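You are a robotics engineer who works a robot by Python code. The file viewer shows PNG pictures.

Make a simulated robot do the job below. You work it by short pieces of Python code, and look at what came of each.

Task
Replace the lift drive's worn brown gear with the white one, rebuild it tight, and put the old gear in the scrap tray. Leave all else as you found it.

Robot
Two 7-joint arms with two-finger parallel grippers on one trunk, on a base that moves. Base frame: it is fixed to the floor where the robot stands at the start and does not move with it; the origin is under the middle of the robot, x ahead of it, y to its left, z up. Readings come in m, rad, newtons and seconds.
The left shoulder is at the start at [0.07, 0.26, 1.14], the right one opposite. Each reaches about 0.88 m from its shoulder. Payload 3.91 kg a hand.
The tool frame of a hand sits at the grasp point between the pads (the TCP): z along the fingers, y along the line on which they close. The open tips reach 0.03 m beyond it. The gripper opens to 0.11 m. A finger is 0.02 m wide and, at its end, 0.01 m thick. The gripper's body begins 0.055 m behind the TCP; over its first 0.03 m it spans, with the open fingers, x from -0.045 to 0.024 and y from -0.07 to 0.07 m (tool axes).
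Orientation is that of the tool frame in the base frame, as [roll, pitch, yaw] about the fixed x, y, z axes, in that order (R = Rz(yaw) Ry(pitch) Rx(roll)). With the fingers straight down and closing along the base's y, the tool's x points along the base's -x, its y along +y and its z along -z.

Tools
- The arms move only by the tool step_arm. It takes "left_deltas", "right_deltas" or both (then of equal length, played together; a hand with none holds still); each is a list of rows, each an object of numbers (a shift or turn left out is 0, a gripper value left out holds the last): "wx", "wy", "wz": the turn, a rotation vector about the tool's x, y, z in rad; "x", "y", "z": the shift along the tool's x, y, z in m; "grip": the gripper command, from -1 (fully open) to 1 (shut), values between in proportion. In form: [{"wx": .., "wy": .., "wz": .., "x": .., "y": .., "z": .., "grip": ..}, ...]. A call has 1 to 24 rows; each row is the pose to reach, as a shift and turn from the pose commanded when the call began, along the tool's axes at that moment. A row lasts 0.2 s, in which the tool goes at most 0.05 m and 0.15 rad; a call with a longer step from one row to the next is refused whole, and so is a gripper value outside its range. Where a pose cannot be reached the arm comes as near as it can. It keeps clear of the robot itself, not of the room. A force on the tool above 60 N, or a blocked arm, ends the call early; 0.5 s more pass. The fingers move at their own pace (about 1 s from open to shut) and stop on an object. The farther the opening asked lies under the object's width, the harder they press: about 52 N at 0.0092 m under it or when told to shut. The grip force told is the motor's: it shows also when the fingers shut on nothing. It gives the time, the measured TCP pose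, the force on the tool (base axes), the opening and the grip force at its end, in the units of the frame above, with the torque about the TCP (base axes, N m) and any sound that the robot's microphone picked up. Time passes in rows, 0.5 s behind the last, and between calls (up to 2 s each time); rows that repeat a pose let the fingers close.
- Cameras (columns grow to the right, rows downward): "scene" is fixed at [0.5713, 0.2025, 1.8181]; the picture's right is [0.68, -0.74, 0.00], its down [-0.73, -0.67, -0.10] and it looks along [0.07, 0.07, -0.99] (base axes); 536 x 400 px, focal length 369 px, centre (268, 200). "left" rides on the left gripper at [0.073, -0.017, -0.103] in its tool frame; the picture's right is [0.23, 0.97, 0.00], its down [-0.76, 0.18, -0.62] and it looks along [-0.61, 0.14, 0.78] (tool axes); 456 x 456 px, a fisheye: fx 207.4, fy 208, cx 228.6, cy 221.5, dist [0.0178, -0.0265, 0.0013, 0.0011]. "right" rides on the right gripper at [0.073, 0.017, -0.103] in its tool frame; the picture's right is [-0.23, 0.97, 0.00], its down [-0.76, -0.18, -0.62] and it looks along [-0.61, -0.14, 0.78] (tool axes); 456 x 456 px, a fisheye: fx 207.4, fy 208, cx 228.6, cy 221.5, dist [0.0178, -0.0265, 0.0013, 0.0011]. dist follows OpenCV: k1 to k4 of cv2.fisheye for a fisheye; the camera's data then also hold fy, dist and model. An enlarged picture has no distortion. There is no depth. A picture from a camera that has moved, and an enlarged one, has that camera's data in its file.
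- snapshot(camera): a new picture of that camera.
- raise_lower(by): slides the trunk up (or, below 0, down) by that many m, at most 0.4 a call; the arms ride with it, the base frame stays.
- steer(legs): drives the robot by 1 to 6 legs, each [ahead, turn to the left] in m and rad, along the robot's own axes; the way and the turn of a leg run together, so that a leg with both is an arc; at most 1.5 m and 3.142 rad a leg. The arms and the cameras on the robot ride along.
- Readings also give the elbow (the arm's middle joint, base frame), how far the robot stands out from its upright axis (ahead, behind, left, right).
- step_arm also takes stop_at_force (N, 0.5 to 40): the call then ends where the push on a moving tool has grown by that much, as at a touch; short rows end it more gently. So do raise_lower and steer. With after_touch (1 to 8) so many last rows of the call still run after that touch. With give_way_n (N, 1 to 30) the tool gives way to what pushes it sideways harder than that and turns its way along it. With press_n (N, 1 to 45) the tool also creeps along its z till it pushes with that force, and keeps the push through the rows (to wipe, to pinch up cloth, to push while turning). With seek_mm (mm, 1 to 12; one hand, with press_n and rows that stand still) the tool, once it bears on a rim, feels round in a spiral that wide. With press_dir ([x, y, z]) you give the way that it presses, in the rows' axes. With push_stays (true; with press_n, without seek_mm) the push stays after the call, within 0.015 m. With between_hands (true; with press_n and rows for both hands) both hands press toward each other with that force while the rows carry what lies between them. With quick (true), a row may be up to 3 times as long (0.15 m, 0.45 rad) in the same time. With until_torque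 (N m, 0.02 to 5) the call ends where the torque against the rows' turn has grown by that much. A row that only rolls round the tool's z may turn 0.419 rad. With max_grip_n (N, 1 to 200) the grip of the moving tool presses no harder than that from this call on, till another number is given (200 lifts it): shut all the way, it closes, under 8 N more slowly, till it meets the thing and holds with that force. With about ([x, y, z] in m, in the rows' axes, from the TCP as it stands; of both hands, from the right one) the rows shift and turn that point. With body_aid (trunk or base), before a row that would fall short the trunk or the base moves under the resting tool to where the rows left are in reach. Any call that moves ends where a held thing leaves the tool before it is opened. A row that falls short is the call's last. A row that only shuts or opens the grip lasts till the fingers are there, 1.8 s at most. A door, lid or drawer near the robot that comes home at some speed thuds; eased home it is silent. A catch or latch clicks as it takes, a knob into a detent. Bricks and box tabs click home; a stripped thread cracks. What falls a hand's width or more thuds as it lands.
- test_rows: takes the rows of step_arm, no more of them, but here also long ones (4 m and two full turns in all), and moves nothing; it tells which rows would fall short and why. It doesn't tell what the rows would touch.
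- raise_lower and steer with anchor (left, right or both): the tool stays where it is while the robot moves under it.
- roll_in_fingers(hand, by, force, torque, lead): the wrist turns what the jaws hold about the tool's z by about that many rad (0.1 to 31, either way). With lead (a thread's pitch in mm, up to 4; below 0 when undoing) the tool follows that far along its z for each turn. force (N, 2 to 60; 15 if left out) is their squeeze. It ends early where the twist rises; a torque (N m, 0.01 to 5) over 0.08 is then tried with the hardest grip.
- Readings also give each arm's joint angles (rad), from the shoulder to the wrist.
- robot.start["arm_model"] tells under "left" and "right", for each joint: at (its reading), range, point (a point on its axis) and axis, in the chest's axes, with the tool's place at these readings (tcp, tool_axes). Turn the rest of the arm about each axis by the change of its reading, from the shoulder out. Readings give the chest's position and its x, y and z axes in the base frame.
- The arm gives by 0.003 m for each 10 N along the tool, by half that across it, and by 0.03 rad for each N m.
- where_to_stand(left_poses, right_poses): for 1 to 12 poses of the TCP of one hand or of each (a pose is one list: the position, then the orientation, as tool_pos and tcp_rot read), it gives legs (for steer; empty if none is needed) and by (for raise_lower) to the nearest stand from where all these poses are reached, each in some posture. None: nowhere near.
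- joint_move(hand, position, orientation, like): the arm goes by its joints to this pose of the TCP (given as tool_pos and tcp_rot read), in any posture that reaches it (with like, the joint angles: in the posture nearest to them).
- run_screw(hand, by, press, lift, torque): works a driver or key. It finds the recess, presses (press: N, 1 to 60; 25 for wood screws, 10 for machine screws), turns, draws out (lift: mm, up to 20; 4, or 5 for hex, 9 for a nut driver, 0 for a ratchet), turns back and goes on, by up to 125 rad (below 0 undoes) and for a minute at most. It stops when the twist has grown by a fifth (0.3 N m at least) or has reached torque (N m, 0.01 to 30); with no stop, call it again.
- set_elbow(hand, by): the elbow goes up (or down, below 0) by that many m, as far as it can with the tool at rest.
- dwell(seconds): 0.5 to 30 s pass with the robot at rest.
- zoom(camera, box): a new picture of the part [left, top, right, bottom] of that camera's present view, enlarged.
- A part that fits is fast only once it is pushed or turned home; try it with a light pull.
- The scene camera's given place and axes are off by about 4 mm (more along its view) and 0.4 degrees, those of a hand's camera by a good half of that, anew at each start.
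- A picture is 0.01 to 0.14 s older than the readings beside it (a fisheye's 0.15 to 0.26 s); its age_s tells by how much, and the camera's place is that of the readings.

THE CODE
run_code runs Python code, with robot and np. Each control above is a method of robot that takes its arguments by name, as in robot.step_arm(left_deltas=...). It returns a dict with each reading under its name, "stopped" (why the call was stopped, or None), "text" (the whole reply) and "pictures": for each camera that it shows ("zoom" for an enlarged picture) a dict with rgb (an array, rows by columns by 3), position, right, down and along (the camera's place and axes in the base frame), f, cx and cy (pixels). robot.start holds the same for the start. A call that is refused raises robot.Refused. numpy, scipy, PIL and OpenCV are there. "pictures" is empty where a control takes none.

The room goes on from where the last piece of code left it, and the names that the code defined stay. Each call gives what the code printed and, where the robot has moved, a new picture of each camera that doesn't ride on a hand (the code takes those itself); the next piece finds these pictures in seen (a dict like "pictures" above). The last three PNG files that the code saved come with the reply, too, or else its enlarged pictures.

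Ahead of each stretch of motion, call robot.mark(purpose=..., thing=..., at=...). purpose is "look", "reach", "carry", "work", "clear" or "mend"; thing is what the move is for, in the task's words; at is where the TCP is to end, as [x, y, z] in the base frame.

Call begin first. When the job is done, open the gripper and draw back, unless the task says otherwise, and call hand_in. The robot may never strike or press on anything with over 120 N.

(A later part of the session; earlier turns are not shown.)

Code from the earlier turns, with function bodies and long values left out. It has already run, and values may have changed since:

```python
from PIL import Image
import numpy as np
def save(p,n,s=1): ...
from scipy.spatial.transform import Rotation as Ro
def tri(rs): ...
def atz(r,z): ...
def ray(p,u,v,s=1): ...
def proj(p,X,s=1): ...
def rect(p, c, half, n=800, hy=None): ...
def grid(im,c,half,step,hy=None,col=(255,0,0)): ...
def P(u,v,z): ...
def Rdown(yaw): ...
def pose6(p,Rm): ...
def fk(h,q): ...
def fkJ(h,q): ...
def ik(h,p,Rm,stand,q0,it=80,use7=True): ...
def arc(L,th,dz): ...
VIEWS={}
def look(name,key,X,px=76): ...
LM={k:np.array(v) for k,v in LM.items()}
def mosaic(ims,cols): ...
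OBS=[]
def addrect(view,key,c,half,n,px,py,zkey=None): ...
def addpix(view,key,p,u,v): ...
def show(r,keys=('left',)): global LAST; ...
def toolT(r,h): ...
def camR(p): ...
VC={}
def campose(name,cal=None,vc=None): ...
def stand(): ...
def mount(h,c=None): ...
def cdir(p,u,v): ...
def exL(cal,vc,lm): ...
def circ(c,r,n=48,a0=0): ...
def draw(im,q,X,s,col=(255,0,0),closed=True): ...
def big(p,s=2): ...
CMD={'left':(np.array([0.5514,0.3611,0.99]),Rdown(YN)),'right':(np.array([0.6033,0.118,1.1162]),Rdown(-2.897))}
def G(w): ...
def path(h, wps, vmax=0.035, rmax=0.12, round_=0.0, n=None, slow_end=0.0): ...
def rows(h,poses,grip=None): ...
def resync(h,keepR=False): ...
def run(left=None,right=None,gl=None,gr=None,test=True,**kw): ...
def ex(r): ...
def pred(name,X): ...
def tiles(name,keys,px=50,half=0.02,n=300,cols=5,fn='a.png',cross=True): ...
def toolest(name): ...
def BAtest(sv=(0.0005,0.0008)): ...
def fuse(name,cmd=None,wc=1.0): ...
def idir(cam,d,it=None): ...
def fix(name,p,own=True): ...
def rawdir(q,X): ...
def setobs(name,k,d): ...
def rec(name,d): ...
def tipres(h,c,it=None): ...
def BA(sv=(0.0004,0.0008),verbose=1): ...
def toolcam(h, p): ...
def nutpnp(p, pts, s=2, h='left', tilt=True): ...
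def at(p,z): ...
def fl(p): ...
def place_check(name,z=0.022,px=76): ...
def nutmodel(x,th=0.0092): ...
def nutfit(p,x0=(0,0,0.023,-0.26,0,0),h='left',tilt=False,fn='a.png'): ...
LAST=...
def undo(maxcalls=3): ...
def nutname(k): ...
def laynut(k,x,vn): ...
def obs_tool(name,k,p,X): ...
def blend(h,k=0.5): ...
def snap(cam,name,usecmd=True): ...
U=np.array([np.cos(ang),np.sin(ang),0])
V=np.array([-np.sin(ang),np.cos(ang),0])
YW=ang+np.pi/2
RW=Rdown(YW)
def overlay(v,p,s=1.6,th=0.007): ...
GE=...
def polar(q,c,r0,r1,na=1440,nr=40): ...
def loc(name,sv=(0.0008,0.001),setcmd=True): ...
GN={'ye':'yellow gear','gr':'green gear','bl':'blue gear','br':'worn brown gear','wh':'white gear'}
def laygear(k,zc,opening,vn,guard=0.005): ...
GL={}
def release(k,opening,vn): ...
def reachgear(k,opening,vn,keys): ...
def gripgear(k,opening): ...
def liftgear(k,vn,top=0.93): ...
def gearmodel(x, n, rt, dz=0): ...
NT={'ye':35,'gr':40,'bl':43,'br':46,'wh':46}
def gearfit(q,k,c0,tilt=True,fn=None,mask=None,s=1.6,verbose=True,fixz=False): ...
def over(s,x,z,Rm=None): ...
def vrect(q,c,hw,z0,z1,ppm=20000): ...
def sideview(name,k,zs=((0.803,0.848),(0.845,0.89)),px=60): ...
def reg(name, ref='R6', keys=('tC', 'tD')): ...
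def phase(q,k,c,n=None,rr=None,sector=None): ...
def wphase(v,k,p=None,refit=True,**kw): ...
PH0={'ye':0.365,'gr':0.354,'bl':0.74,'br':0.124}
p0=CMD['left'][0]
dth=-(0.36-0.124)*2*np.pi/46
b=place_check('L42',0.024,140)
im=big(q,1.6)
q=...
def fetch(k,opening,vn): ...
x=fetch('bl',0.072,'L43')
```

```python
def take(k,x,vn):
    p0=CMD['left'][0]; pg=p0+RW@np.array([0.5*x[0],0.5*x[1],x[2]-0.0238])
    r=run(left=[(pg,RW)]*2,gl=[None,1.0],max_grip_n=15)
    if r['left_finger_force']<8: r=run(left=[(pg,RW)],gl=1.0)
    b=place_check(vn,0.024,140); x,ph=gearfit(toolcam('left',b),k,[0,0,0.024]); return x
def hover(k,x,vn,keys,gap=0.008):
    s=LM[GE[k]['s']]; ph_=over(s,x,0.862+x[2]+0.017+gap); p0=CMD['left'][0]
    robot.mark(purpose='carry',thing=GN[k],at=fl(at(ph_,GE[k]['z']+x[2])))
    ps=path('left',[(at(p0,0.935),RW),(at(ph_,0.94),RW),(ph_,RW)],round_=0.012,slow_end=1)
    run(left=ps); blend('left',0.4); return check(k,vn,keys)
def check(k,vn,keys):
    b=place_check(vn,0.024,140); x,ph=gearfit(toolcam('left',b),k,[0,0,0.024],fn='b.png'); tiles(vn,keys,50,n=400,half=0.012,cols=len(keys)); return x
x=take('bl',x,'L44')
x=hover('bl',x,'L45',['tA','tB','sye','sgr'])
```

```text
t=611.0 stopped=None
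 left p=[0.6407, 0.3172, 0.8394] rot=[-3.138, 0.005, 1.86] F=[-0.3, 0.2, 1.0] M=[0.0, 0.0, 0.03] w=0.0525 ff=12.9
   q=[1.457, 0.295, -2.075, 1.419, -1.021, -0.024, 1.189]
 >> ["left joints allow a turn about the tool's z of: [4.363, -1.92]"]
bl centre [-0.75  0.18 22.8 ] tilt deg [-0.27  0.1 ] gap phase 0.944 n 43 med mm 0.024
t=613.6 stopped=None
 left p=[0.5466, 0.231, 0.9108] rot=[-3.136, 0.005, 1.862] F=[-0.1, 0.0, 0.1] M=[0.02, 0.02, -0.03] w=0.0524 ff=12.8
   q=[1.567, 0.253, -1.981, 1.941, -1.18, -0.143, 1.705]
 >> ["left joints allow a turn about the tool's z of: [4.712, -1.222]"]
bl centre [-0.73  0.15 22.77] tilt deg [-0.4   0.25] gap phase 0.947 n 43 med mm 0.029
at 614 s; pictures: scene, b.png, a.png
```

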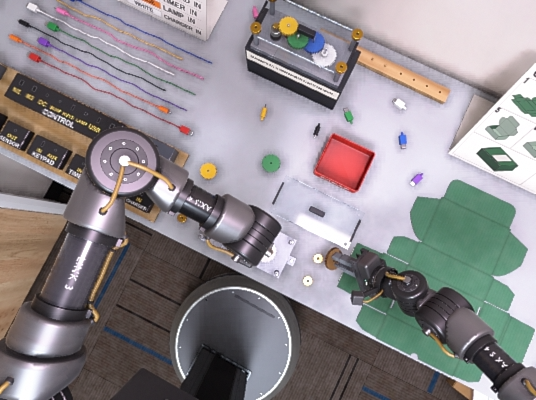

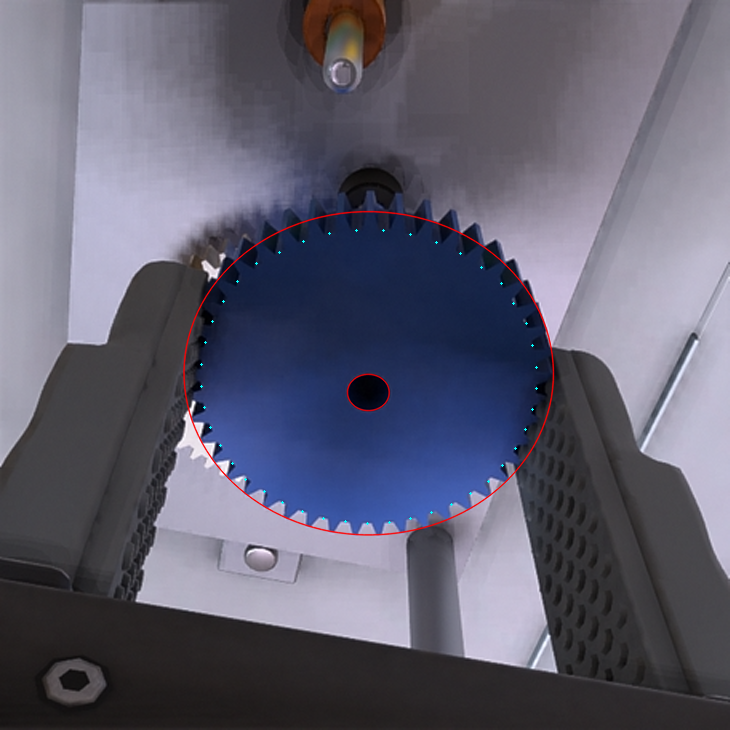

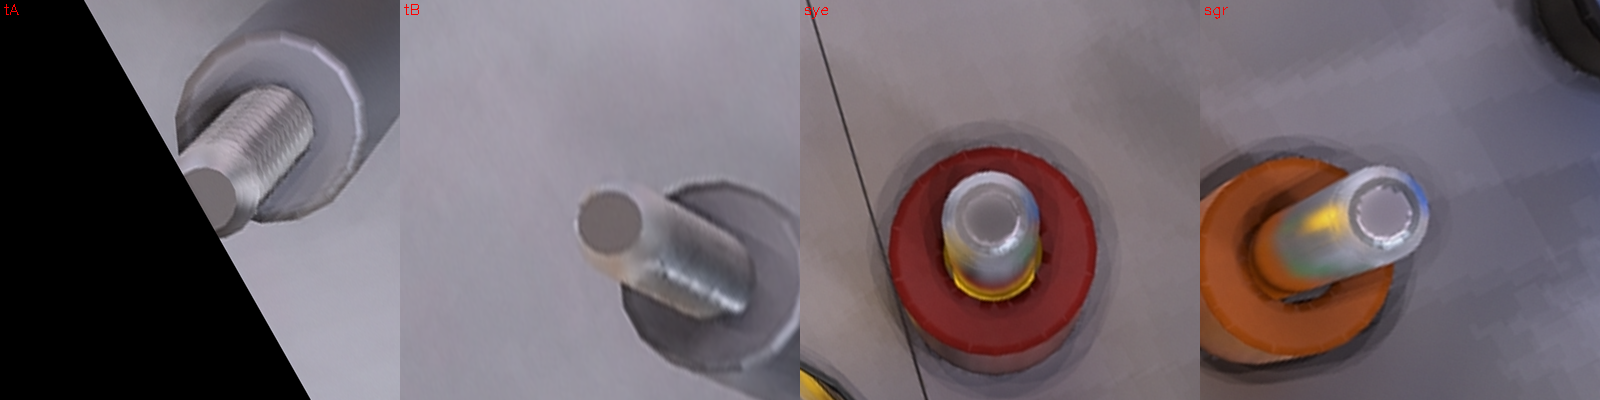

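```python
rec('L45',{'tA':(204,200),'tB':(610,223),'sye':(992,214),'sgr':(1386,209)})
def status(k,vn,x):
    t,Rt=loc(vn); s=LM[GE[k]['s']]; c=t+Rt@x[:3]; ax=Rt@Ro.from_rotvec([x[3],x[4],0]).as_matrix()[:,2]; bt=c+0.017*ax; d=bt-s
    ph=phase(fix(vn,VIEWS[vn]['z']['held']),k,c)
    print('bore mouth - shaft tip (u,v,z) mm',np.round(np.array([d@U,d@V,d[2]])*1e3,2),'axis',ax,'phase',ph,'want',PH0[k]); return d,ph,c
d,ph,c=status('bl','L45',x)
q,im=sideview('R10','sbl',zs=((0.84,0.90),)); reg('R10'); q=fix('R10',VIEWS['R10']['z']['side'])
im=big(q,1.6); draw(im,q,circ(c,0.0281,90),1.6); draw(im,q,circ(c,0.0032),1.6); draw(im,q,circ(at(LM['sbl'],0.862),0.002),1.6)
Image.fromarray(mosaic([(255*(im/255.)**0.7).astype('u1'),vrect(q,LM['sbl'],0.015,0.835,0.895,ppm=12000)],2)).save('c.png')
```

```text
loc [0.5473 0.2303 0.9128] [-3.1375  0.0057  1.8585] res mm [0.02 0.19 0.06 0.2 ] | cmd [0.5466 0.2315 0.9102]
bore mouth - shaft tip (u,v,z) mm [ 0.13 -1.72 10.89] axis [ 0.0032 -0.0005 -1.    ] phase 0.767 want 0.74
right is [ 0.9653  0.2613 -0.    ]
weak match tD 0.7699466347694397
reg [ 0.71  0.6  -0.37  0.34 -1.65  2.42]
right is [ 0.9646  0.2639 -0.    ]
at 614 s; pictures: c.png
```

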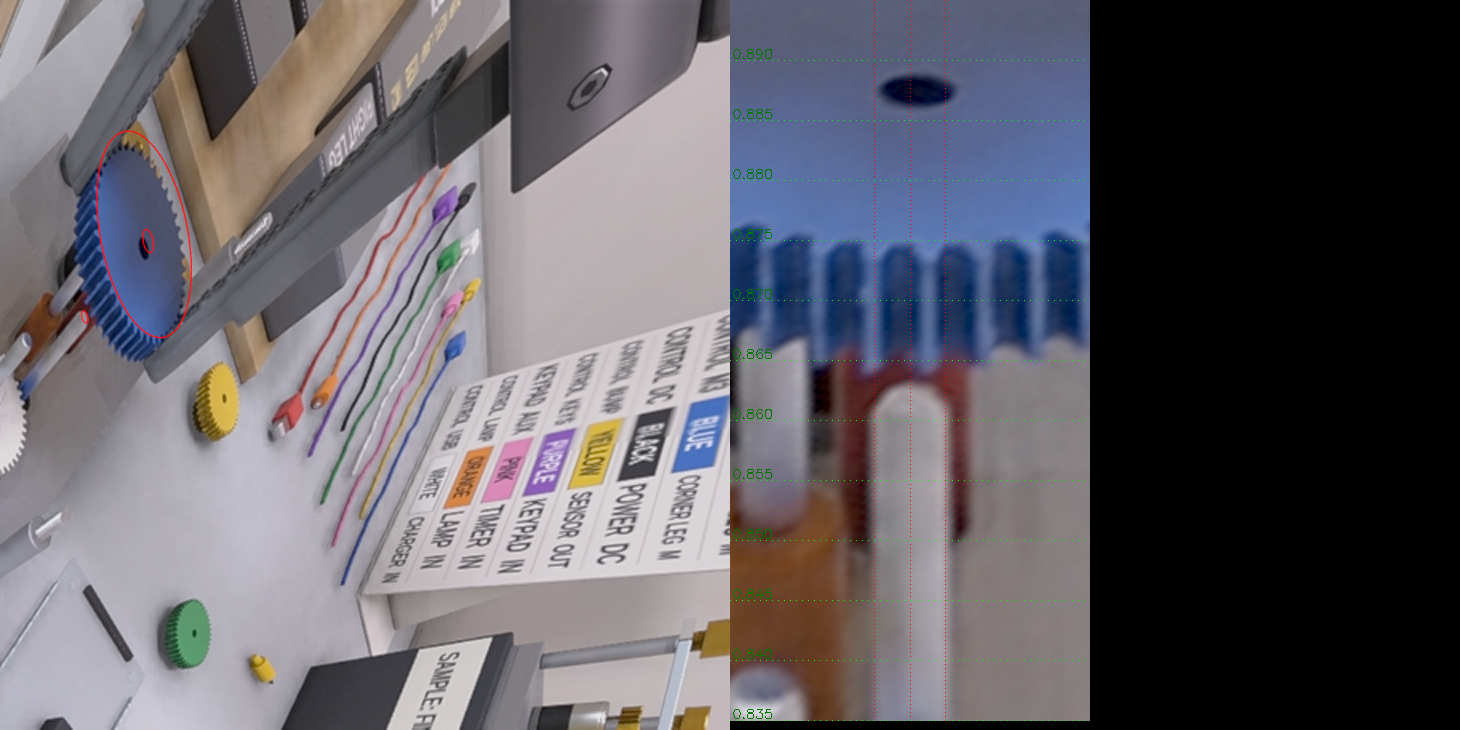

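```python
bh2=look('L45','hole',c,30); ps_=look('R10','hole',c,16)
LM['h45']=c.copy(); LM['h40']=np.array([0.5454,0.192,0.8816])
tiles('L45',['h45'],30,n=400,half=0.008,cols=1,fn='a.png'); a=np.array(Image.open('a.png'))
tiles('R10',['h45','sbl','tC','tD'],14,n=400,half=0.008,cols=4,fn='a.png'); b_=np.array(Image.open('a.png'))
Image.fromarray((255*(mosaic([b_,a],1)/255.)**0.6).astype('u1')).save('a.png')
```

```text
at 614 s; pictures: a.png
```

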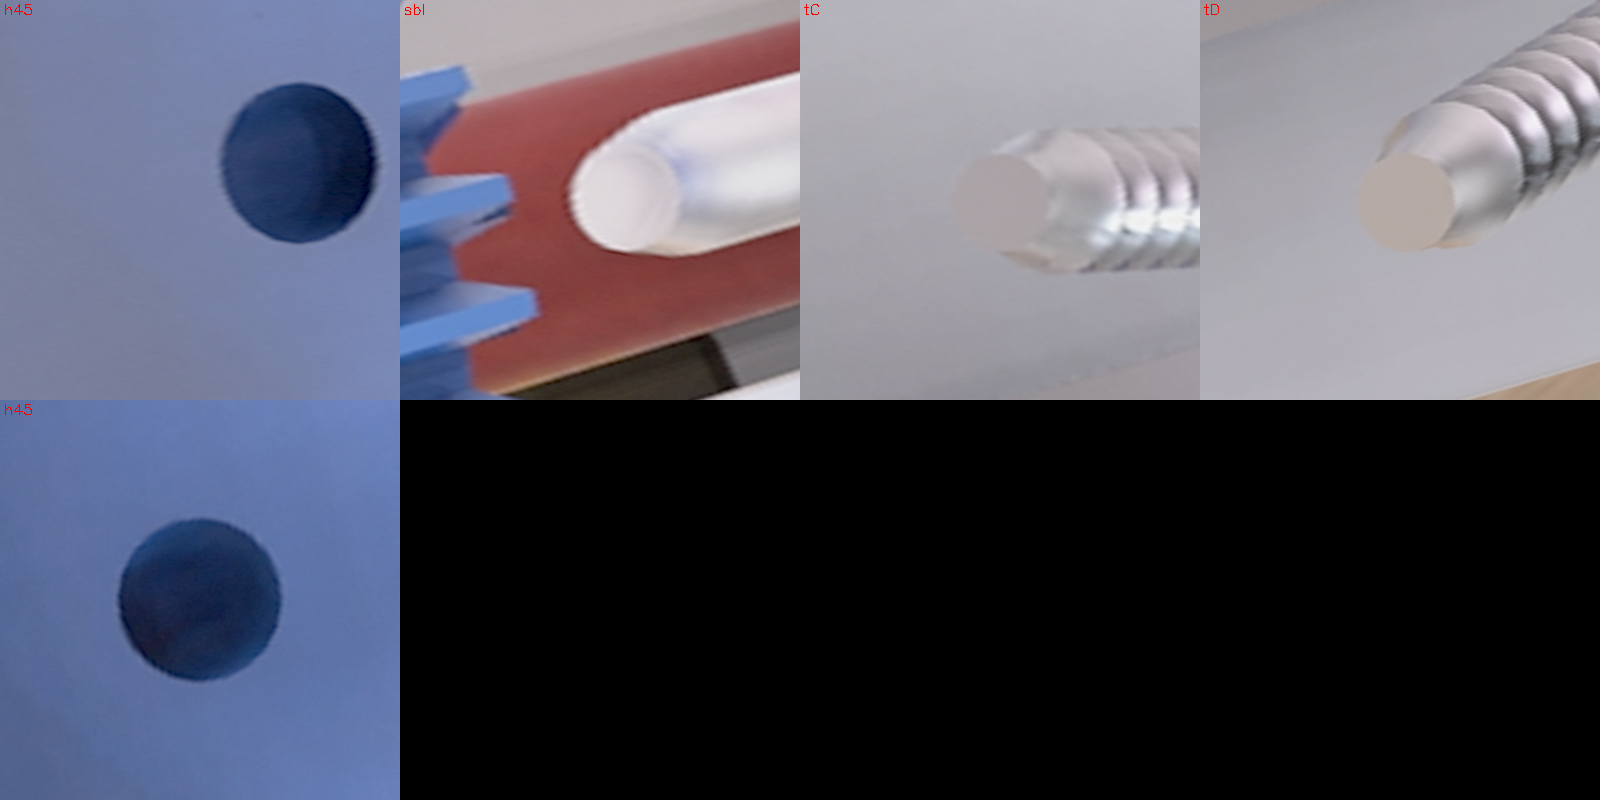

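```python
rec('R10',{'h45':(299,163),'sbl':(626,198),'tC':(1002,201),'tD':(1406,202)}); rec('L45',{'h45':(200,200)})
del LM['h40']
xb=x.copy()
BA(sv=(0.0007,0.001),verbose=2)
x,_=gearfit(toolcam('left',VIEWS['L45']['z']['held']),'bl',[0,0,0.024])
t,Rt=toolest('L45'); print(t,'size-based',t+Rt@x[:3],'triangulated',LM['h45'],'in tool',Rt.T@(LM['h45']-t)); d=LM['h45']-LM['sbl']; print(d@U,d@V)
```

```text
rms mm 0.119 [('R1', 'sgr', 0.34), ('L2', 'sbl', 0.39), ('L23', 'sgr', 0.27), ('R6', 'sgr', 0.26)]
left [-0.74  2.   -1.54 -2.17 -0.91 -3.56] +- [0.32 0.37 0.62 1.61 1.36 1.22] [0.0005 0.0015 0.0004]
right [-0.09 -2.55 -0.29 -0.16  3.75  2.11] +- [0.63 0.64 0.84 1.77 1.49 1.41] [-0.0063  0.0006 -0.003 ]
scene [-5.33 -2.23  1.3   4.78 -2.05 -1.79] +- [3.   2.21 3.18 3.69 4.79 1.79] [-0.0024  0.005  -0.0026]
L0 [-0.77 -0.84 -0.59  0.44 -0.98  0.14]
L1 [ 1.06  0.56  1.3   0.32  0.16 -0.33]
L12 [-0.15  0.26 -0.94 -0.04 -0.2   0.35]
L15 [ 0.29  0.3  -0.3  -0.1   0.24 -0.48]
L18 [ 0.68 -0.18 -0.1  -0.01  1.43 -0.86]
L19 [-0.11 -0.64 -0.32  0.24 -0.41  0.34]
L2 [ 0.83  0.14  0.33 -1.3  -0.24  2.01]
L20 [-0.03 -1.14  1.77  0.01 -0.17  0.03]
L23 [-0.6  -1.26  2.14 -0.16  0.25 -0.94]
L24 [ 0.03  0.05  0.56 -0.24  0.16 -0.25]
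L27 [ 0.01  0.91  0.13  0.49 -0.22  0.8 ]
L3 [ 0.11 -0.12 -1.64  0.36  0.35 -0.27]
L31 [-0.63  0.13 -0.73 -0.09  0.12 -0.39]
L35 [ 0.46 -0.35 -0.03  0.1   0.13  0.02]
L38 [-0.09  0.25  0.36 -0.1  -0.18  0.2 ]
L39 [-0.86 -0.03 -0.25  0.06 -0.11 -0.16]
L40 [ 0.14 -0.26  0.96 -0.09  0.01 -0.01]
L41 [-0.01  0.82 -0.85 -0.14  0.09 -0.04]
L42 [-0.02 -0.26 -0.25 -0.06  0.21 -0.3 ]
L45 [ 0.38  1.64 -0.98  0.08 -0.29  0.47]
L9 [ 0.16  0.96  0.12 -0.24  0.05  0.01]
R0 [-0.21 -0.58  0.02  0.63  0.22  0.9 ]
R1 [ 0.78 -1.32  0.19 -0.29  0.14  0.6 ]
R10 [-0.09  0.43  0.26  0.26  0.15  0.3 ]
R3 [ 0.23  1.43 -1.36 -0.17  0.23 -0.1 ]
R6 [-0.68 -0.14  0.52 -0.42 -0.52 -2.13]
S0 [-0.14 -0.07  0.04  0.09 -0.04 -0.04]
A [0.4625 0.3392 0.883 ] [0.32 0.35 0.58]
B [0.547  0.3644 0.883 ] [0.31 0.35 0.57]
C [0.6089 0.1569 0.883 ] [0.36 0.41 0.57]
D [0.5245 0.1318 0.8829] [0.36 0.41 0.57]
h45 [0.5482 0.2288 0.889 ] [0.32 0.41 0.59]
sbl [0.547  0.231  0.8623] [0.3  0.36 0.57]
sbr [0.5447 0.1921 0.8623] [0.32 0.37 0.57]
sgr [0.5249 0.2609 0.8624] [0.29 0.34 0.57]
sye [0.5282 0.2957 0.8623] [0.29 0.34 0.58]
tA [0.4626 0.3393 0.8796] [0.33 0.36 0.58]
tB [0.547  0.3645 0.8795] [0.32 0.35 0.58]
tC [0.6089 0.1569 0.8796] [0.36 0.42 0.58]
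tD [0.5244 0.1318 0.8796] [0.37 0.42 0.58]
wh [0.6933 0.4208 0.8155] [0.44 0.45 0.7 ]
bl centre [-0.83  0.14 22.49] tilt deg [-0.39  0.23] gap phase 0.945 n 43 med mm 0.028
[0.5474 0.2304 0.9126] size-based [0.5477 0.2294 0.8902] triangulated [0.5482 0.2288 0.889 ] in tool [-0.0015  0.0004  0.0237]
0.0005175829142421751 -0.0023697393297885333
at 614 s; pictures: none, as the robot has not moved
```

```python
hd=np.degrees(np.arctan2(*(LM['sbl']-LM['sbr'])[1::-1])); print(hd)
pa=wphase('R3','br',refit=False,sector=(hd+15,25)); pb=wphase('L42','wh',refit=False,sector=(hd+15,25)); print(pa,pb,wphase('S0','br',VIEWS['S1']['z']['drive'],refit=False,sector=(hd,25)))
dw=((pb-0.13+0.5)%1-0.5); dy=-dw*2*np.pi/17-(0.767-0.74)*2*np.pi/43; print('white teeth off',dw,'yaw change',np.degrees(dy))
CMD['left']=(t,RW); RB=Rdown(YW+dy)
p1=t+0.0015*V-0.0002*U+[0,0,-0.0072]
r=run(left=[(t+(p1-t)*k,Rdown(YW+dy*k)) for k in (0.3,0.7,1)])
x=check('bl','L46',['tB','sye','sgr'])
q,im=sideview('R11','sbl',zs=((0.86,0.88),),px=30); reg('R11',ref='R10')
```

```text
86.64023392663027
0.072 0.927 0.105
white teeth off -0.20299999999999985 yaw change 4.072777017783855
t=614.4 stopped=None
 left p=[0.5473, 0.2325, 0.9042] rot=[-3.135, 0.004, 1.93] F=[-1.1, 0.8, -1.4] M=[0.03, 0.01, 0.02] w=0.0524 ff=13.4
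   q=[1.55, 0.258, -1.981, 1.934, -1.18, -0.161, 1.765]
 >> ["left joints allow a turn about the tool's z of: [4.887, -1.222]"]
bl centre [-0.81  0.17 22.45] tilt deg [-0.25  0.2 ] gap phase 0.944 n 43 med mm 0.029
right is [ 0.9654  0.2609 -0.    ]
reg [ 0.57  0.83 -0.35 -0.1  -0.31  1.07]
at 614 s; pictures: scene, b.png, a.png
```

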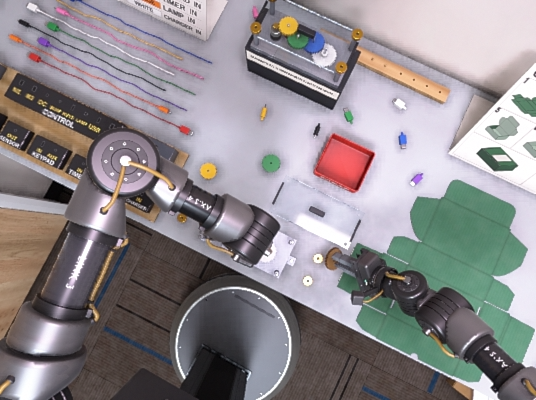

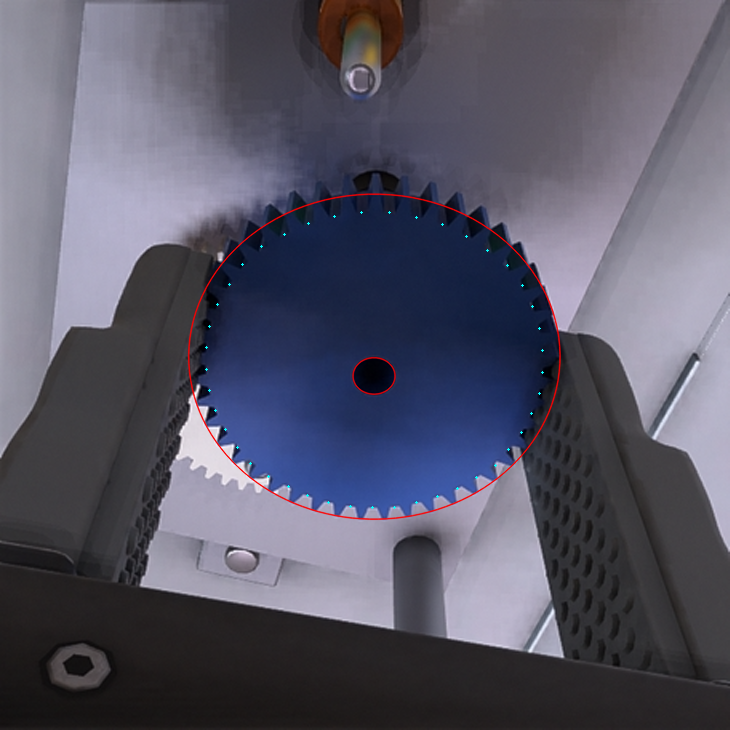

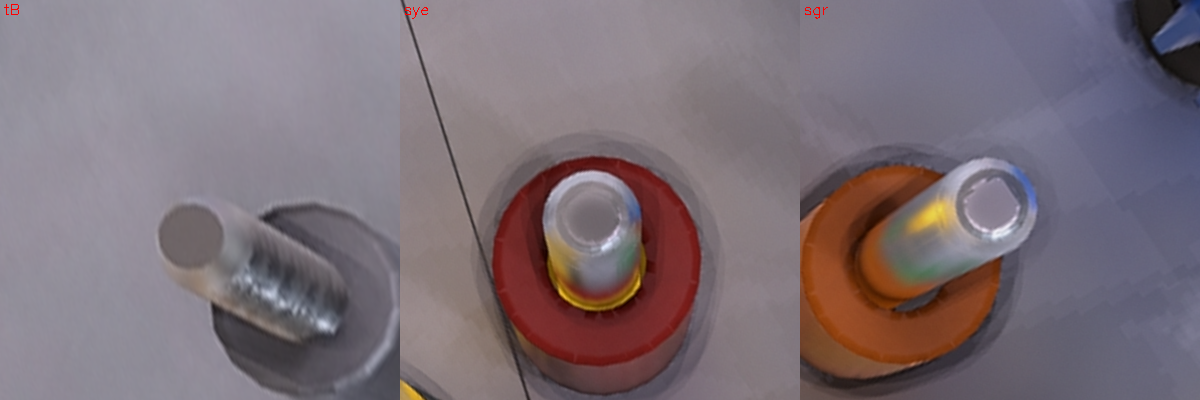

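```python
rec('L46',{'tB':(191,236),'sye':(592,214),'sgr':(990,203)})
xt=np.r_[-0.0013,0.0003,0.0233,x[3:]]   # in-hand place, from both cameras
R1_=CMD['left'][1]; d,ph,c=status('bl','L46',xt); t=CMD['left'][0]; CMD['left']=(t,R1_)
def lower(k,x,d,Rm,vn,keys):
    t=CMD['left'][0]; zf=GE[k]['z']+x[2]; p0=t-0.5*np.array([d[0],d[1],0]); zs=list(t[2]-np.array([0.0015,0.003,0.005,0.0075]))
    while zs[-1]-0.005>zf+0.010: zs.append(zs[-1]-0.005)
    while zs[-1]>zf-0.002: zs.append(zs[-1]-0.002)
    r=run(left=[(at(p0,z),Rm) for z in zs],stop_at_force=6); print('seat at',zf)
    return r,check(k,vn,keys)
if np.hypot(d[0],d[1])<0.0013:
    r,x=lower('bl',xt,d,R1_,'L47',['sye','sgr','sbl'])
    q,im=sideview('R12','sbl',zs=((0.825,0.845),),px=50); save(q,'c.png',1.7)
```

```text
loc [0.5477 0.2315 0.9046] [-3.1365  0.0039  1.9282] res mm [0.75 0.16 0.59] | cmd [0.5468 0.2317 0.9054]
bore mouth - shaft tip (u,v,z) mm [ 1.15 -1.05  1.99] axis [-0.0006 -0.0006 -1.    ] phase 0.249 want 0.74
at 614 s; pictures: none, as the robot has not moved
```

```python
r=robot.dwell(seconds=0.5); show(r); OBS[:]=[o for o in OBS if o[0]!='L46']
x=check('bl','L46b',['tB','sye','sgr'])
```

```text
t=614.9 stopped=None
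 left p=[0.547, 0.2324, 0.9043] rot=[-3.135, 0.004, 1.93] F=[-0.1, -0.5, -0.3] M=[-0.03, 0.04, 0.01] w=0.0524 ff=11.8
   q=[1.55, 0.258, -1.981, 1.936, -1.18, -0.161, 1.765]
bl centre [-0.76  0.15 22.33] tilt deg [-0.23  0.36] gap phase 0.943 n 43 med mm 0.022
at 615 s; pictures: scene, b.png, a.png
```

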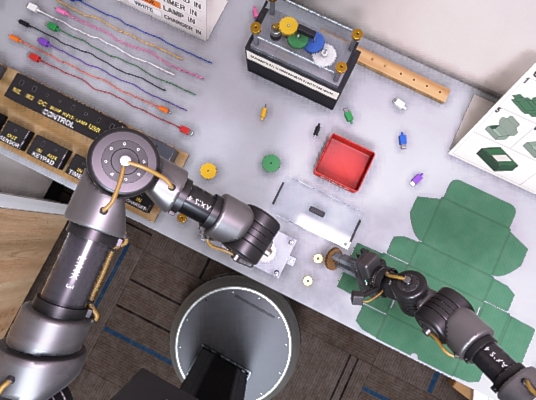

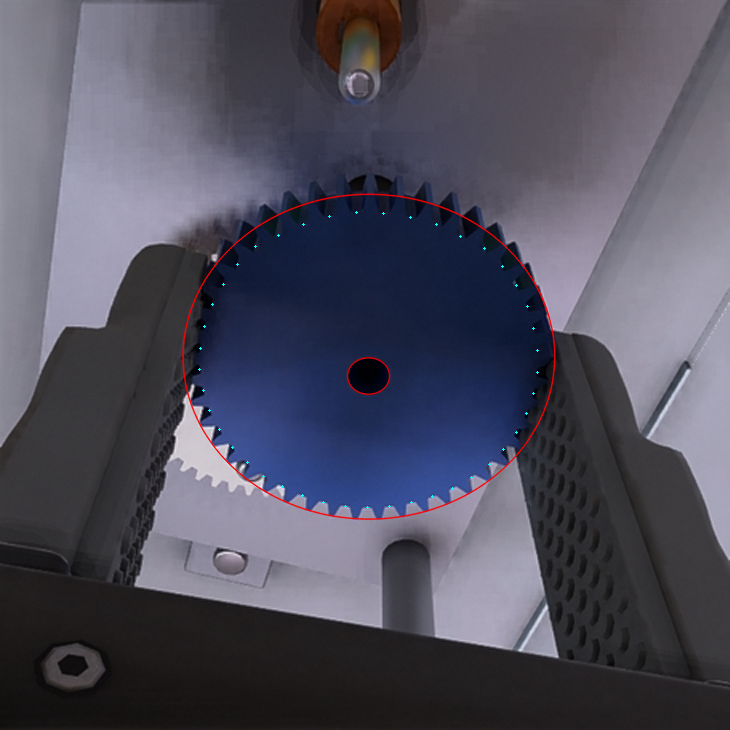

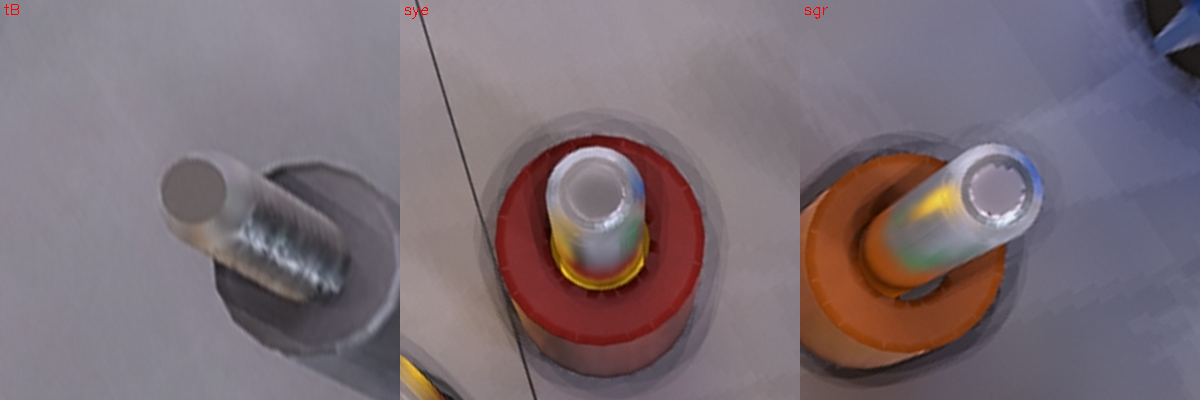

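```python
rec('L46b',{'tB':(192,190),'sye':(596,190),'sgr':(997,190)})
d,ph,c=status('bl','L46b',xt); t=CMD['left'][0]; CMD['left']=(t,R1_)
def settle():
    global LAST
    LAST=robot.dwell(seconds=0.5); return LAST
def check(k,vn,keys):
    settle(); b=place_check(vn,0.024,140); x,ph=gearfit(toolcam('left',b),k,[0,0,0.024],fn='b.png'); tiles(vn,keys,50,n=400,half=0.012,cols=len(keys)); return x
if np.hypot(d[0],d[1])<0.0013:
    r,x=lower('bl',xt,d,R1_,'L47',['sye','sgr','sbl']); print(LAST['left_mean force'])
    q,im=sideview('R12','sbl',zs=((0.825,0.845),),px=50); save(q,'c.png',1.7)
```

```text
loc [0.5466 0.2319 0.9037] [-3.1361  0.0048  1.9322] res mm [0.03 0.03 0.02] | cmd [0.5477 0.2315 0.9046]
bore mouth - shaft tip (u,v,z) mm [ 0.12 -0.43  1.13] axis [-0.0007 -0.0016 -1.    ] phase 0.277 want 0.74
t=618.7 stopped=stopped in row 16 (left hand): the force on the tool changed by as much as was asked; the commanded pose now lies on the row's line, as far along as the tool got
 left p=[0.5466, 0.2338, 0.8644] rot=[-3.139, 0.005, 1.931] F=[-0.2, -0.4, 0.3] M=[-0.01, 0.0, 0.01] w=0.0524 ff=12.8
   q=[1.466, 0.25, -2.011, 1.855, -1.141, -0.22, 1.693]
 >> ["left joints allow a turn about the tool's z of: [4.887, -1.396]", "stopped in row 16 (left hand): the force on the tool changed by as much as was asked; the commanded pose now lies on the row's line, as far along as the tool got"]
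seat at 0.8634
bl centre [-0.78  0.16 22.37] tilt deg [-0.06  0.22] gap phase 0.954 n 43 med mm 0.026
[-0.32, -0.41, 0.41]
right is [ 0.9654  0.2609 -0.    ]
at 619 s; pictures: scene, b.png, a.png, c.png
```

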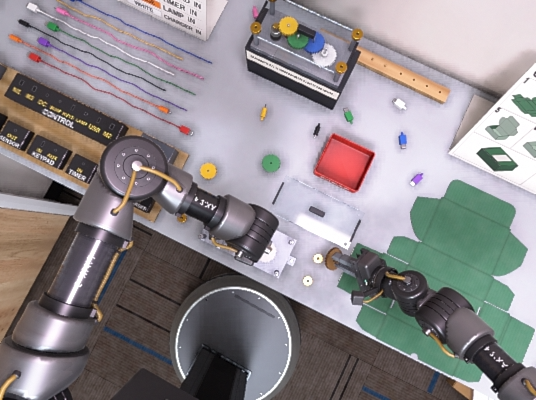

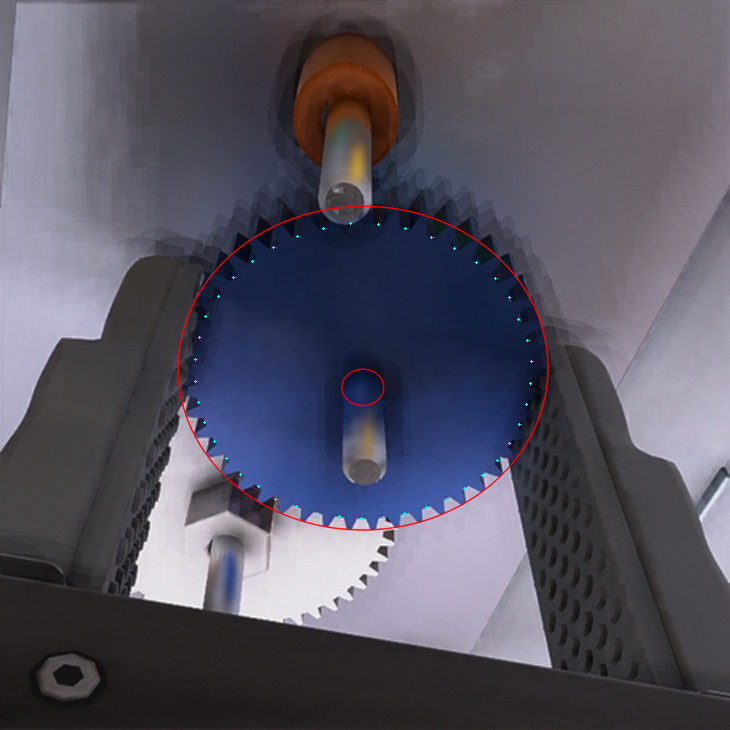

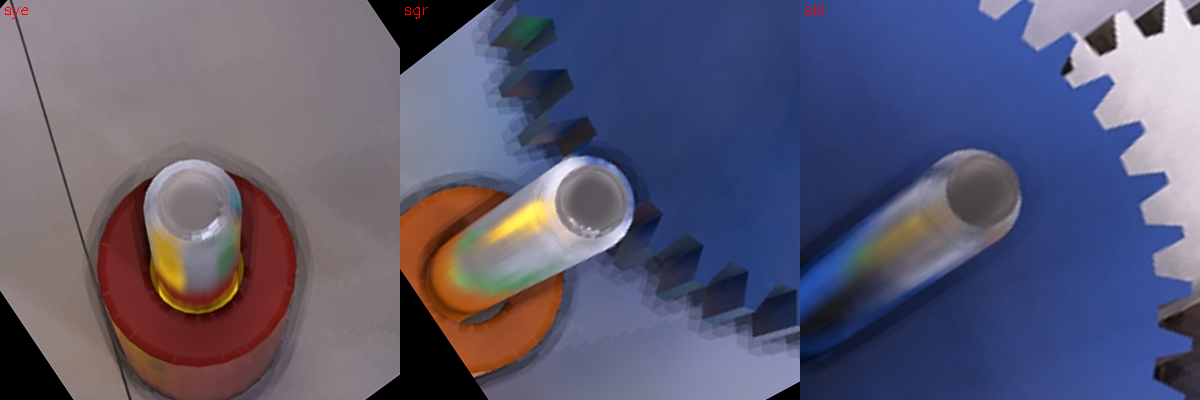

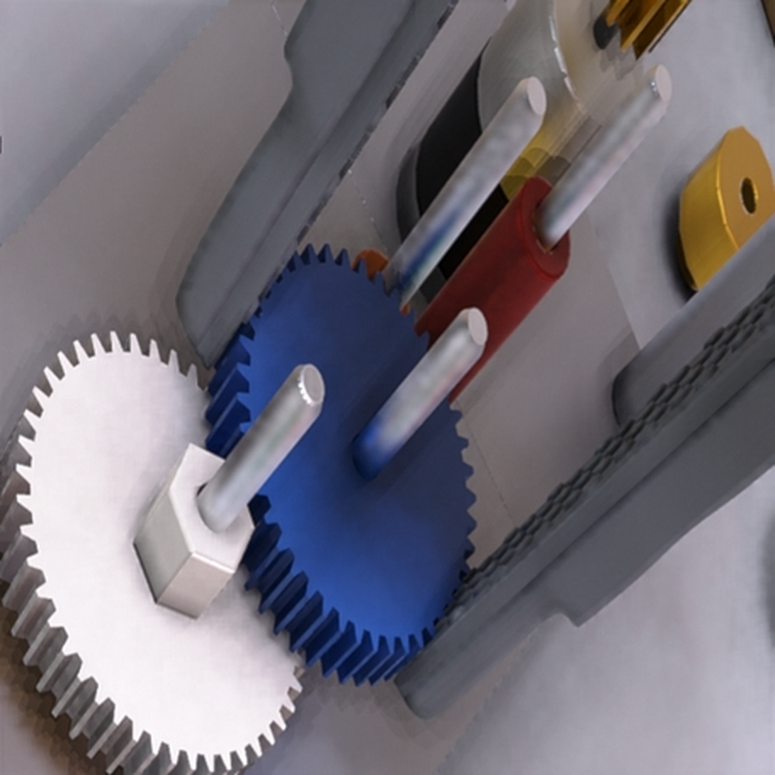

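```python
rec('L47',{'sye':(193,201),'sgr':(591,200)}); d,ph,c=status('bl','L47',xt); print('top',c)
def seatrelease(k,ph,opening,vn,keys,want=None):
    t,Rm=CMD['left']; y0=np.arctan2(Rm[1,0],Rm[0,0]); want=PH0[k] if want is None else want
    dth=(ph-want)*2*np.pi/NT[k]; R2=Rdown(y0-dth); CMD['left']=(t,Rdown(y0)); print('turn',-np.degrees(dth))
    robot.mark(purpose='work',thing=GN[k],at=fl(t))
    run(left=[(t,Rdown(y0-dth/2)),(t,R2),(t,R2),(t,R2)],gl=[None,None,None,G(opening)])
    return check(k,vn,keys)
w0=phase(fix('R12',VIEWS['R12']['z']['side']),'wh',at(LM['sbr'],0.831),sector=(180,60))
x=seatrelease('bl',ph+1 if ph<0.5 else ph,0.070,'L48',['sye','sgr','sbl'])
q,im=sideview('R13','sbl',zs=((0.825,0.845),),px=50); w1=phase(q,'wh',at(LM['sbr'],0.831),sector=(180,60)); print('white phase before/after',w0,w1)
im=big(q,1.7); draw(im,q,circ(at(LM['sbl'],0.8401),0.0281,90),1.7); draw(im,q,circ(at(LM['sgr'],0.862),0.002),1.7); draw(im,q,circ(at(LM['sbr'],0.831),0.03,90),1.7); Image.fromarray(im).save('c.png')
```

```text
loc [0.5467 0.2325 0.8633] [-3.1384  0.0065  1.9319] res mm [0.03 0.03] | cmd [0.5466 0.2338 0.8644]
bore mouth - shaft tip (u,v,z) mm [  0.51   0.04 -39.27] axis [ 0.002  -0.0024 -1.    ] phase 0.271 want 0.74
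top [0.5474 0.2312 0.84  ]
turn -4.445581395348836
t=620.3 stopped=None
 left p=[0.5473, 0.233, 0.8655] rot=[-3.137, 0.004, 1.852] F=[0.7, 0.3, 1.2] M=[0.01, -0.01, 0.03] w=0.0702 ff=0.0
   q=[1.47, 0.248, -2.016, 1.852, -1.134, -0.216, 1.614]
 >> ['left_mean force: [0.37, -0.25, 0.18]', "left joints allow a turn about the tool's z of: [4.712, -1.396]"]
bl centre [-0.71 -0.11 22.36] tilt deg [-0.48  0.15] gap phase 0.938 n 43 med mm 0.029
right is [ 0.9654  0.2609 -0.    ]
white phase before/after 0.418 0.387
at 621 s; pictures: scene, b.png, a.png, c.png
```

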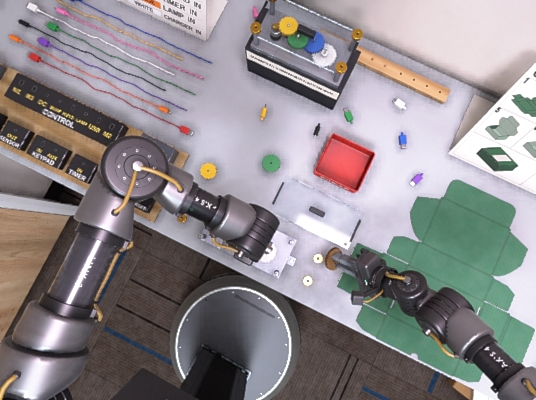

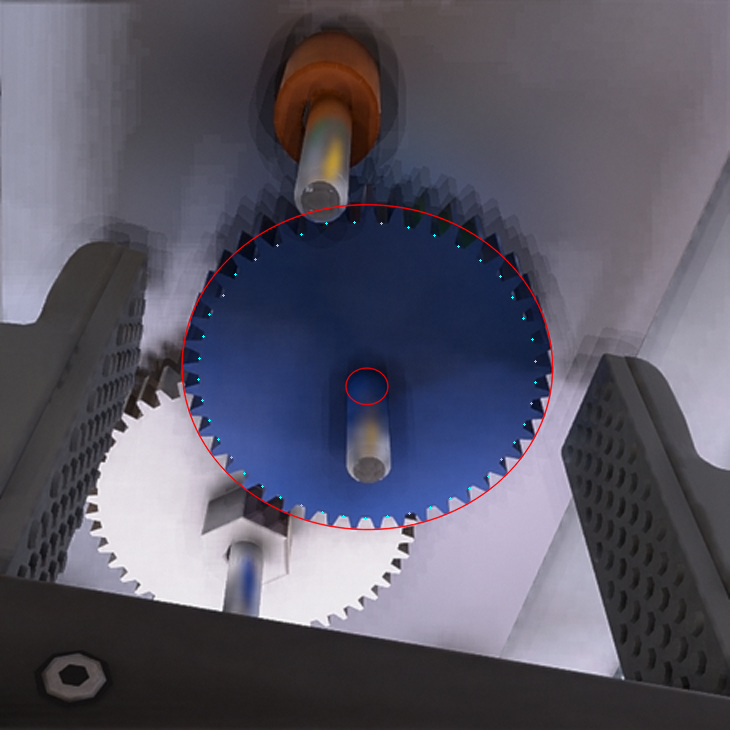

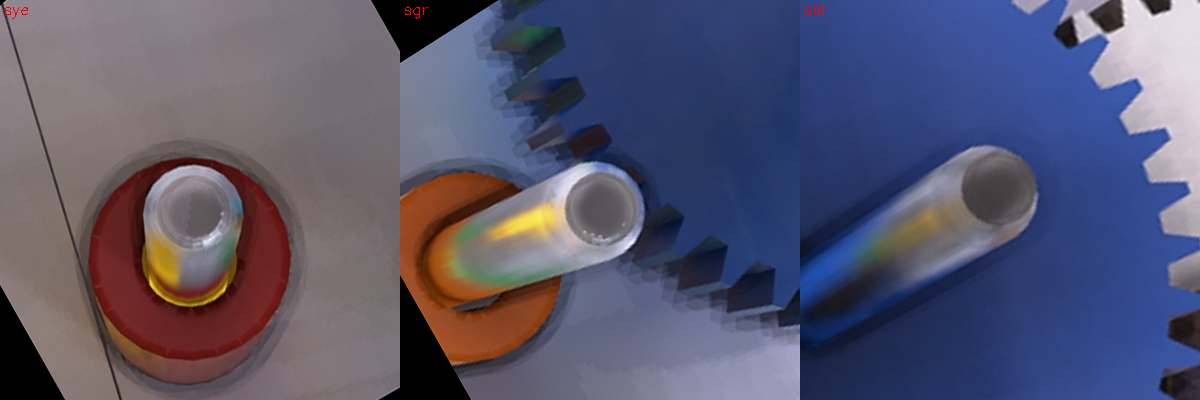

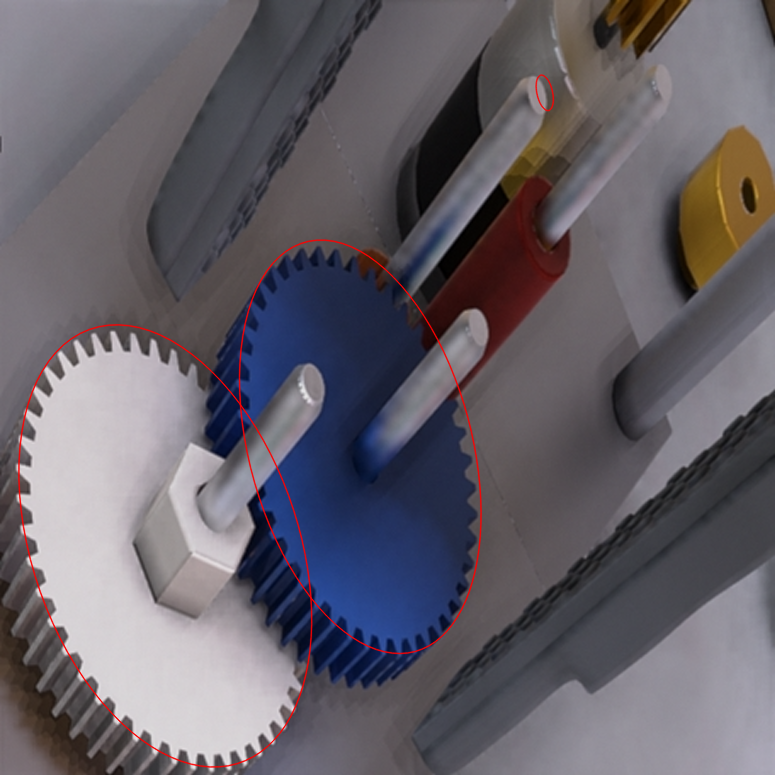

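```python
rec('L48',{'sye':(194,208),'sgr':(603,207)}); loc('L48')
hd=np.degrees(np.arctan2(*(LM['sgr']-LM['sbl'])[1::-1]))
pa=wphase('L31','bl',refit=False,sector=(hd,35)); pb=wphase('L48','bl',refit=False,sector=(hd,35)); print(hd,pa,pb,wphase('L31','bl'),wphase('L48','bl'))
DW=(pb-pa+0.5)%1-0.5
def fetch(k,opening,vn):
    zt=GL[k][2]+0.0235; p0,R0=CMD['left']
    robot.mark(purpose='reach',thing=GN[k],at=fl(at(GL[k],zt)))
    ps=path('left',[(at(p0,0.925),R0),(at(GL[k],0.915),RW),(at(GL[k],zt),RW)],round_=0.013,slow_end=1)
    run(left=ps+[ps[-1]],gl=[None]*3+[G(opening)]); blend('left',0.4)
    b=place_check(vn,0.024,140); x,ph=gearfit(toolcam('left',b),k,[0,0,0.024],fn='a.png'); return x
x=fetch('gr',0.066,'L49')
```

```text
loc [0.5474 0.2325 0.8634] [-3.1369  0.0056  1.8544] res mm [0.1 0.1] | cmd [0.5467 0.2325 0.8633]
126.4295674400325 0.749 0.585 0.738 0.736
t=624.0 stopped=None
 left p=[0.7303, 0.3429, 0.8397] rot=[-3.141, -0.004, 1.856] F=[-0.1, -0.8, 0.6] M=[-0.02, 0.01, -0.04] w=0.0674 ff=0.0
   q=[1.436, 0.098, -2.152, 0.852, -1.021, 0.267, 0.911]
 >> ["left joints allow a turn about the tool's z of: [4.189, -2.618]"]
gr centre [ 4.07 -0.51 21.34] tilt deg [-4.83 -1.41] gap phase 0.253 n 32 med mm 0.036
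at 624 s; pictures: scene, a.png
```

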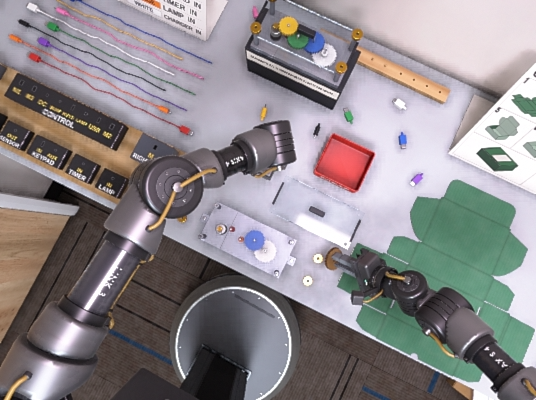

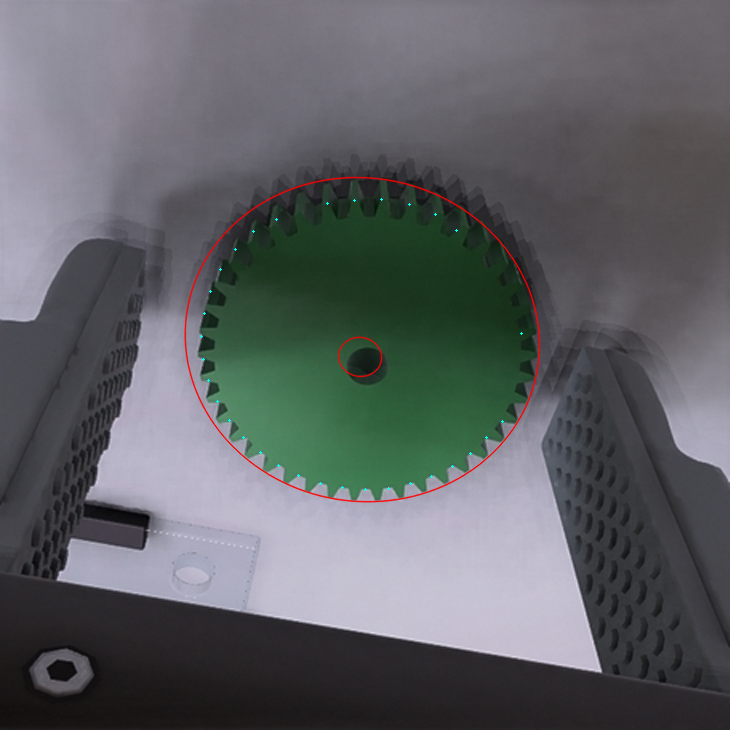

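```python
q=toolcam('left',VIEWS['L49']['z']['held']); c0=atz(ray(q,366.5/1.6,365.5/1.6),0.025); print(c0)
x,ph=gearfit(q,'gr',c0,fn='c.png')
if abs(x[3])+abs(x[4])<0.03 and 0.022<x[2]<0.029:
    def take(k,x,vn):
        p0=CMD['left'][0]; pg=p0+RW@np.array([0.8*x[0],0.8*x[1],x[2]-0.0235])
        r=run(left=[(pg,RW)]*2,gl=[None,1.0],max_grip_n=15)
        if r['left_finger_force']<8: r=run(left=[(pg,RW)],gl=1.0)
        b=place_check(vn,0.024,140); x,ph=gearfit(toolcam('left',b),k,[0,0,0.0235]); return x
    def hover(k,x,vn,keys,dyaw,gap=0.005):
        Rm=Rdown(YW+dyaw); xt=x[:3]+[-0.0005,0.0001,0.0008]
        s=LM[GE[k]['s']]; ph_=over(s,xt,0.862+xt[2]+0.017+gap,Rm); p0=CMD['left'][0]
        robot.mark(purpose='carry',thing=GN[k],at=fl(at(ph_,GE[k]['z']+xt[2])))
        ps=path('left',[(at(p0,0.935),RW),(at(ph_,0.94),Rm),(ph_,Rm)],round_=0.012,slow_end=1)
        run(left=ps); blend('left',0.4); return check(k,vn,keys)
    x=take('gr',x,'L50')
    t,Rt=toolest('L50'); pg_=phase(fix('L50',VIEWS['L50']['z']['held']),'gr',t+Rt@x[:3]); print('phase',pg_)
    dyaw=-DW*2*np.pi/17-((pg_-PH0['gr']+0.5)%1-0.5)*2*np.pi/40; print(np.degrees(dyaw))
    x=hover('gr',x,'L51',['tA','tB','sye'],dyaw)
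```

```text
[0.0009 0.0013 0.025 ]
gr centre [ 0.15  1.61 26.07] tilt deg [-0.26 -0.12] gap phase 0.519 n 40 med mm 0.022
t=625.9 stopped=None
 left p=[0.7323, 0.3424, 0.8371] rot=[3.138, 0.002, 1.863] F=[-0.3, -0.1, 0.6] M=[0.03, 0.03, -0.03] w=0.0486 ff=11.5
   q=[1.429, 0.093, -2.154, 0.831, -1.016, 0.272, 0.906]
 >> ["left joints allow a turn about the tool's z of: [4.189, -2.618]"]
gr centre [ 0.62  0.29 21.9 ] tilt deg [-0.21 -0.2 ] gap phase 0.583 n 40 med mm 0.022
phase 0.277
4.1659411764705885
t=629.0 stopped=None
 left p=[0.5225, 0.2619, 0.9054] rot=[3.138, -0.004, 1.934] F=[-1.0, -0.5, -0.2] M=[0.0, 0.01, 0.01] w=0.0486 ff=11.7
   q=[1.546, 0.344, -1.976, 2.044, -1.215, -0.208, 1.787]
 >> ["left joints allow a turn about the tool's z of: [4.887, -1.222]"]
gr centre [ 0.69  0.23 21.78] tilt deg [-0.3   0.06] gap phase 0.558 n 40 med mm 0.035
at 630 s; pictures: scene, c.png, b.png, a.png
```

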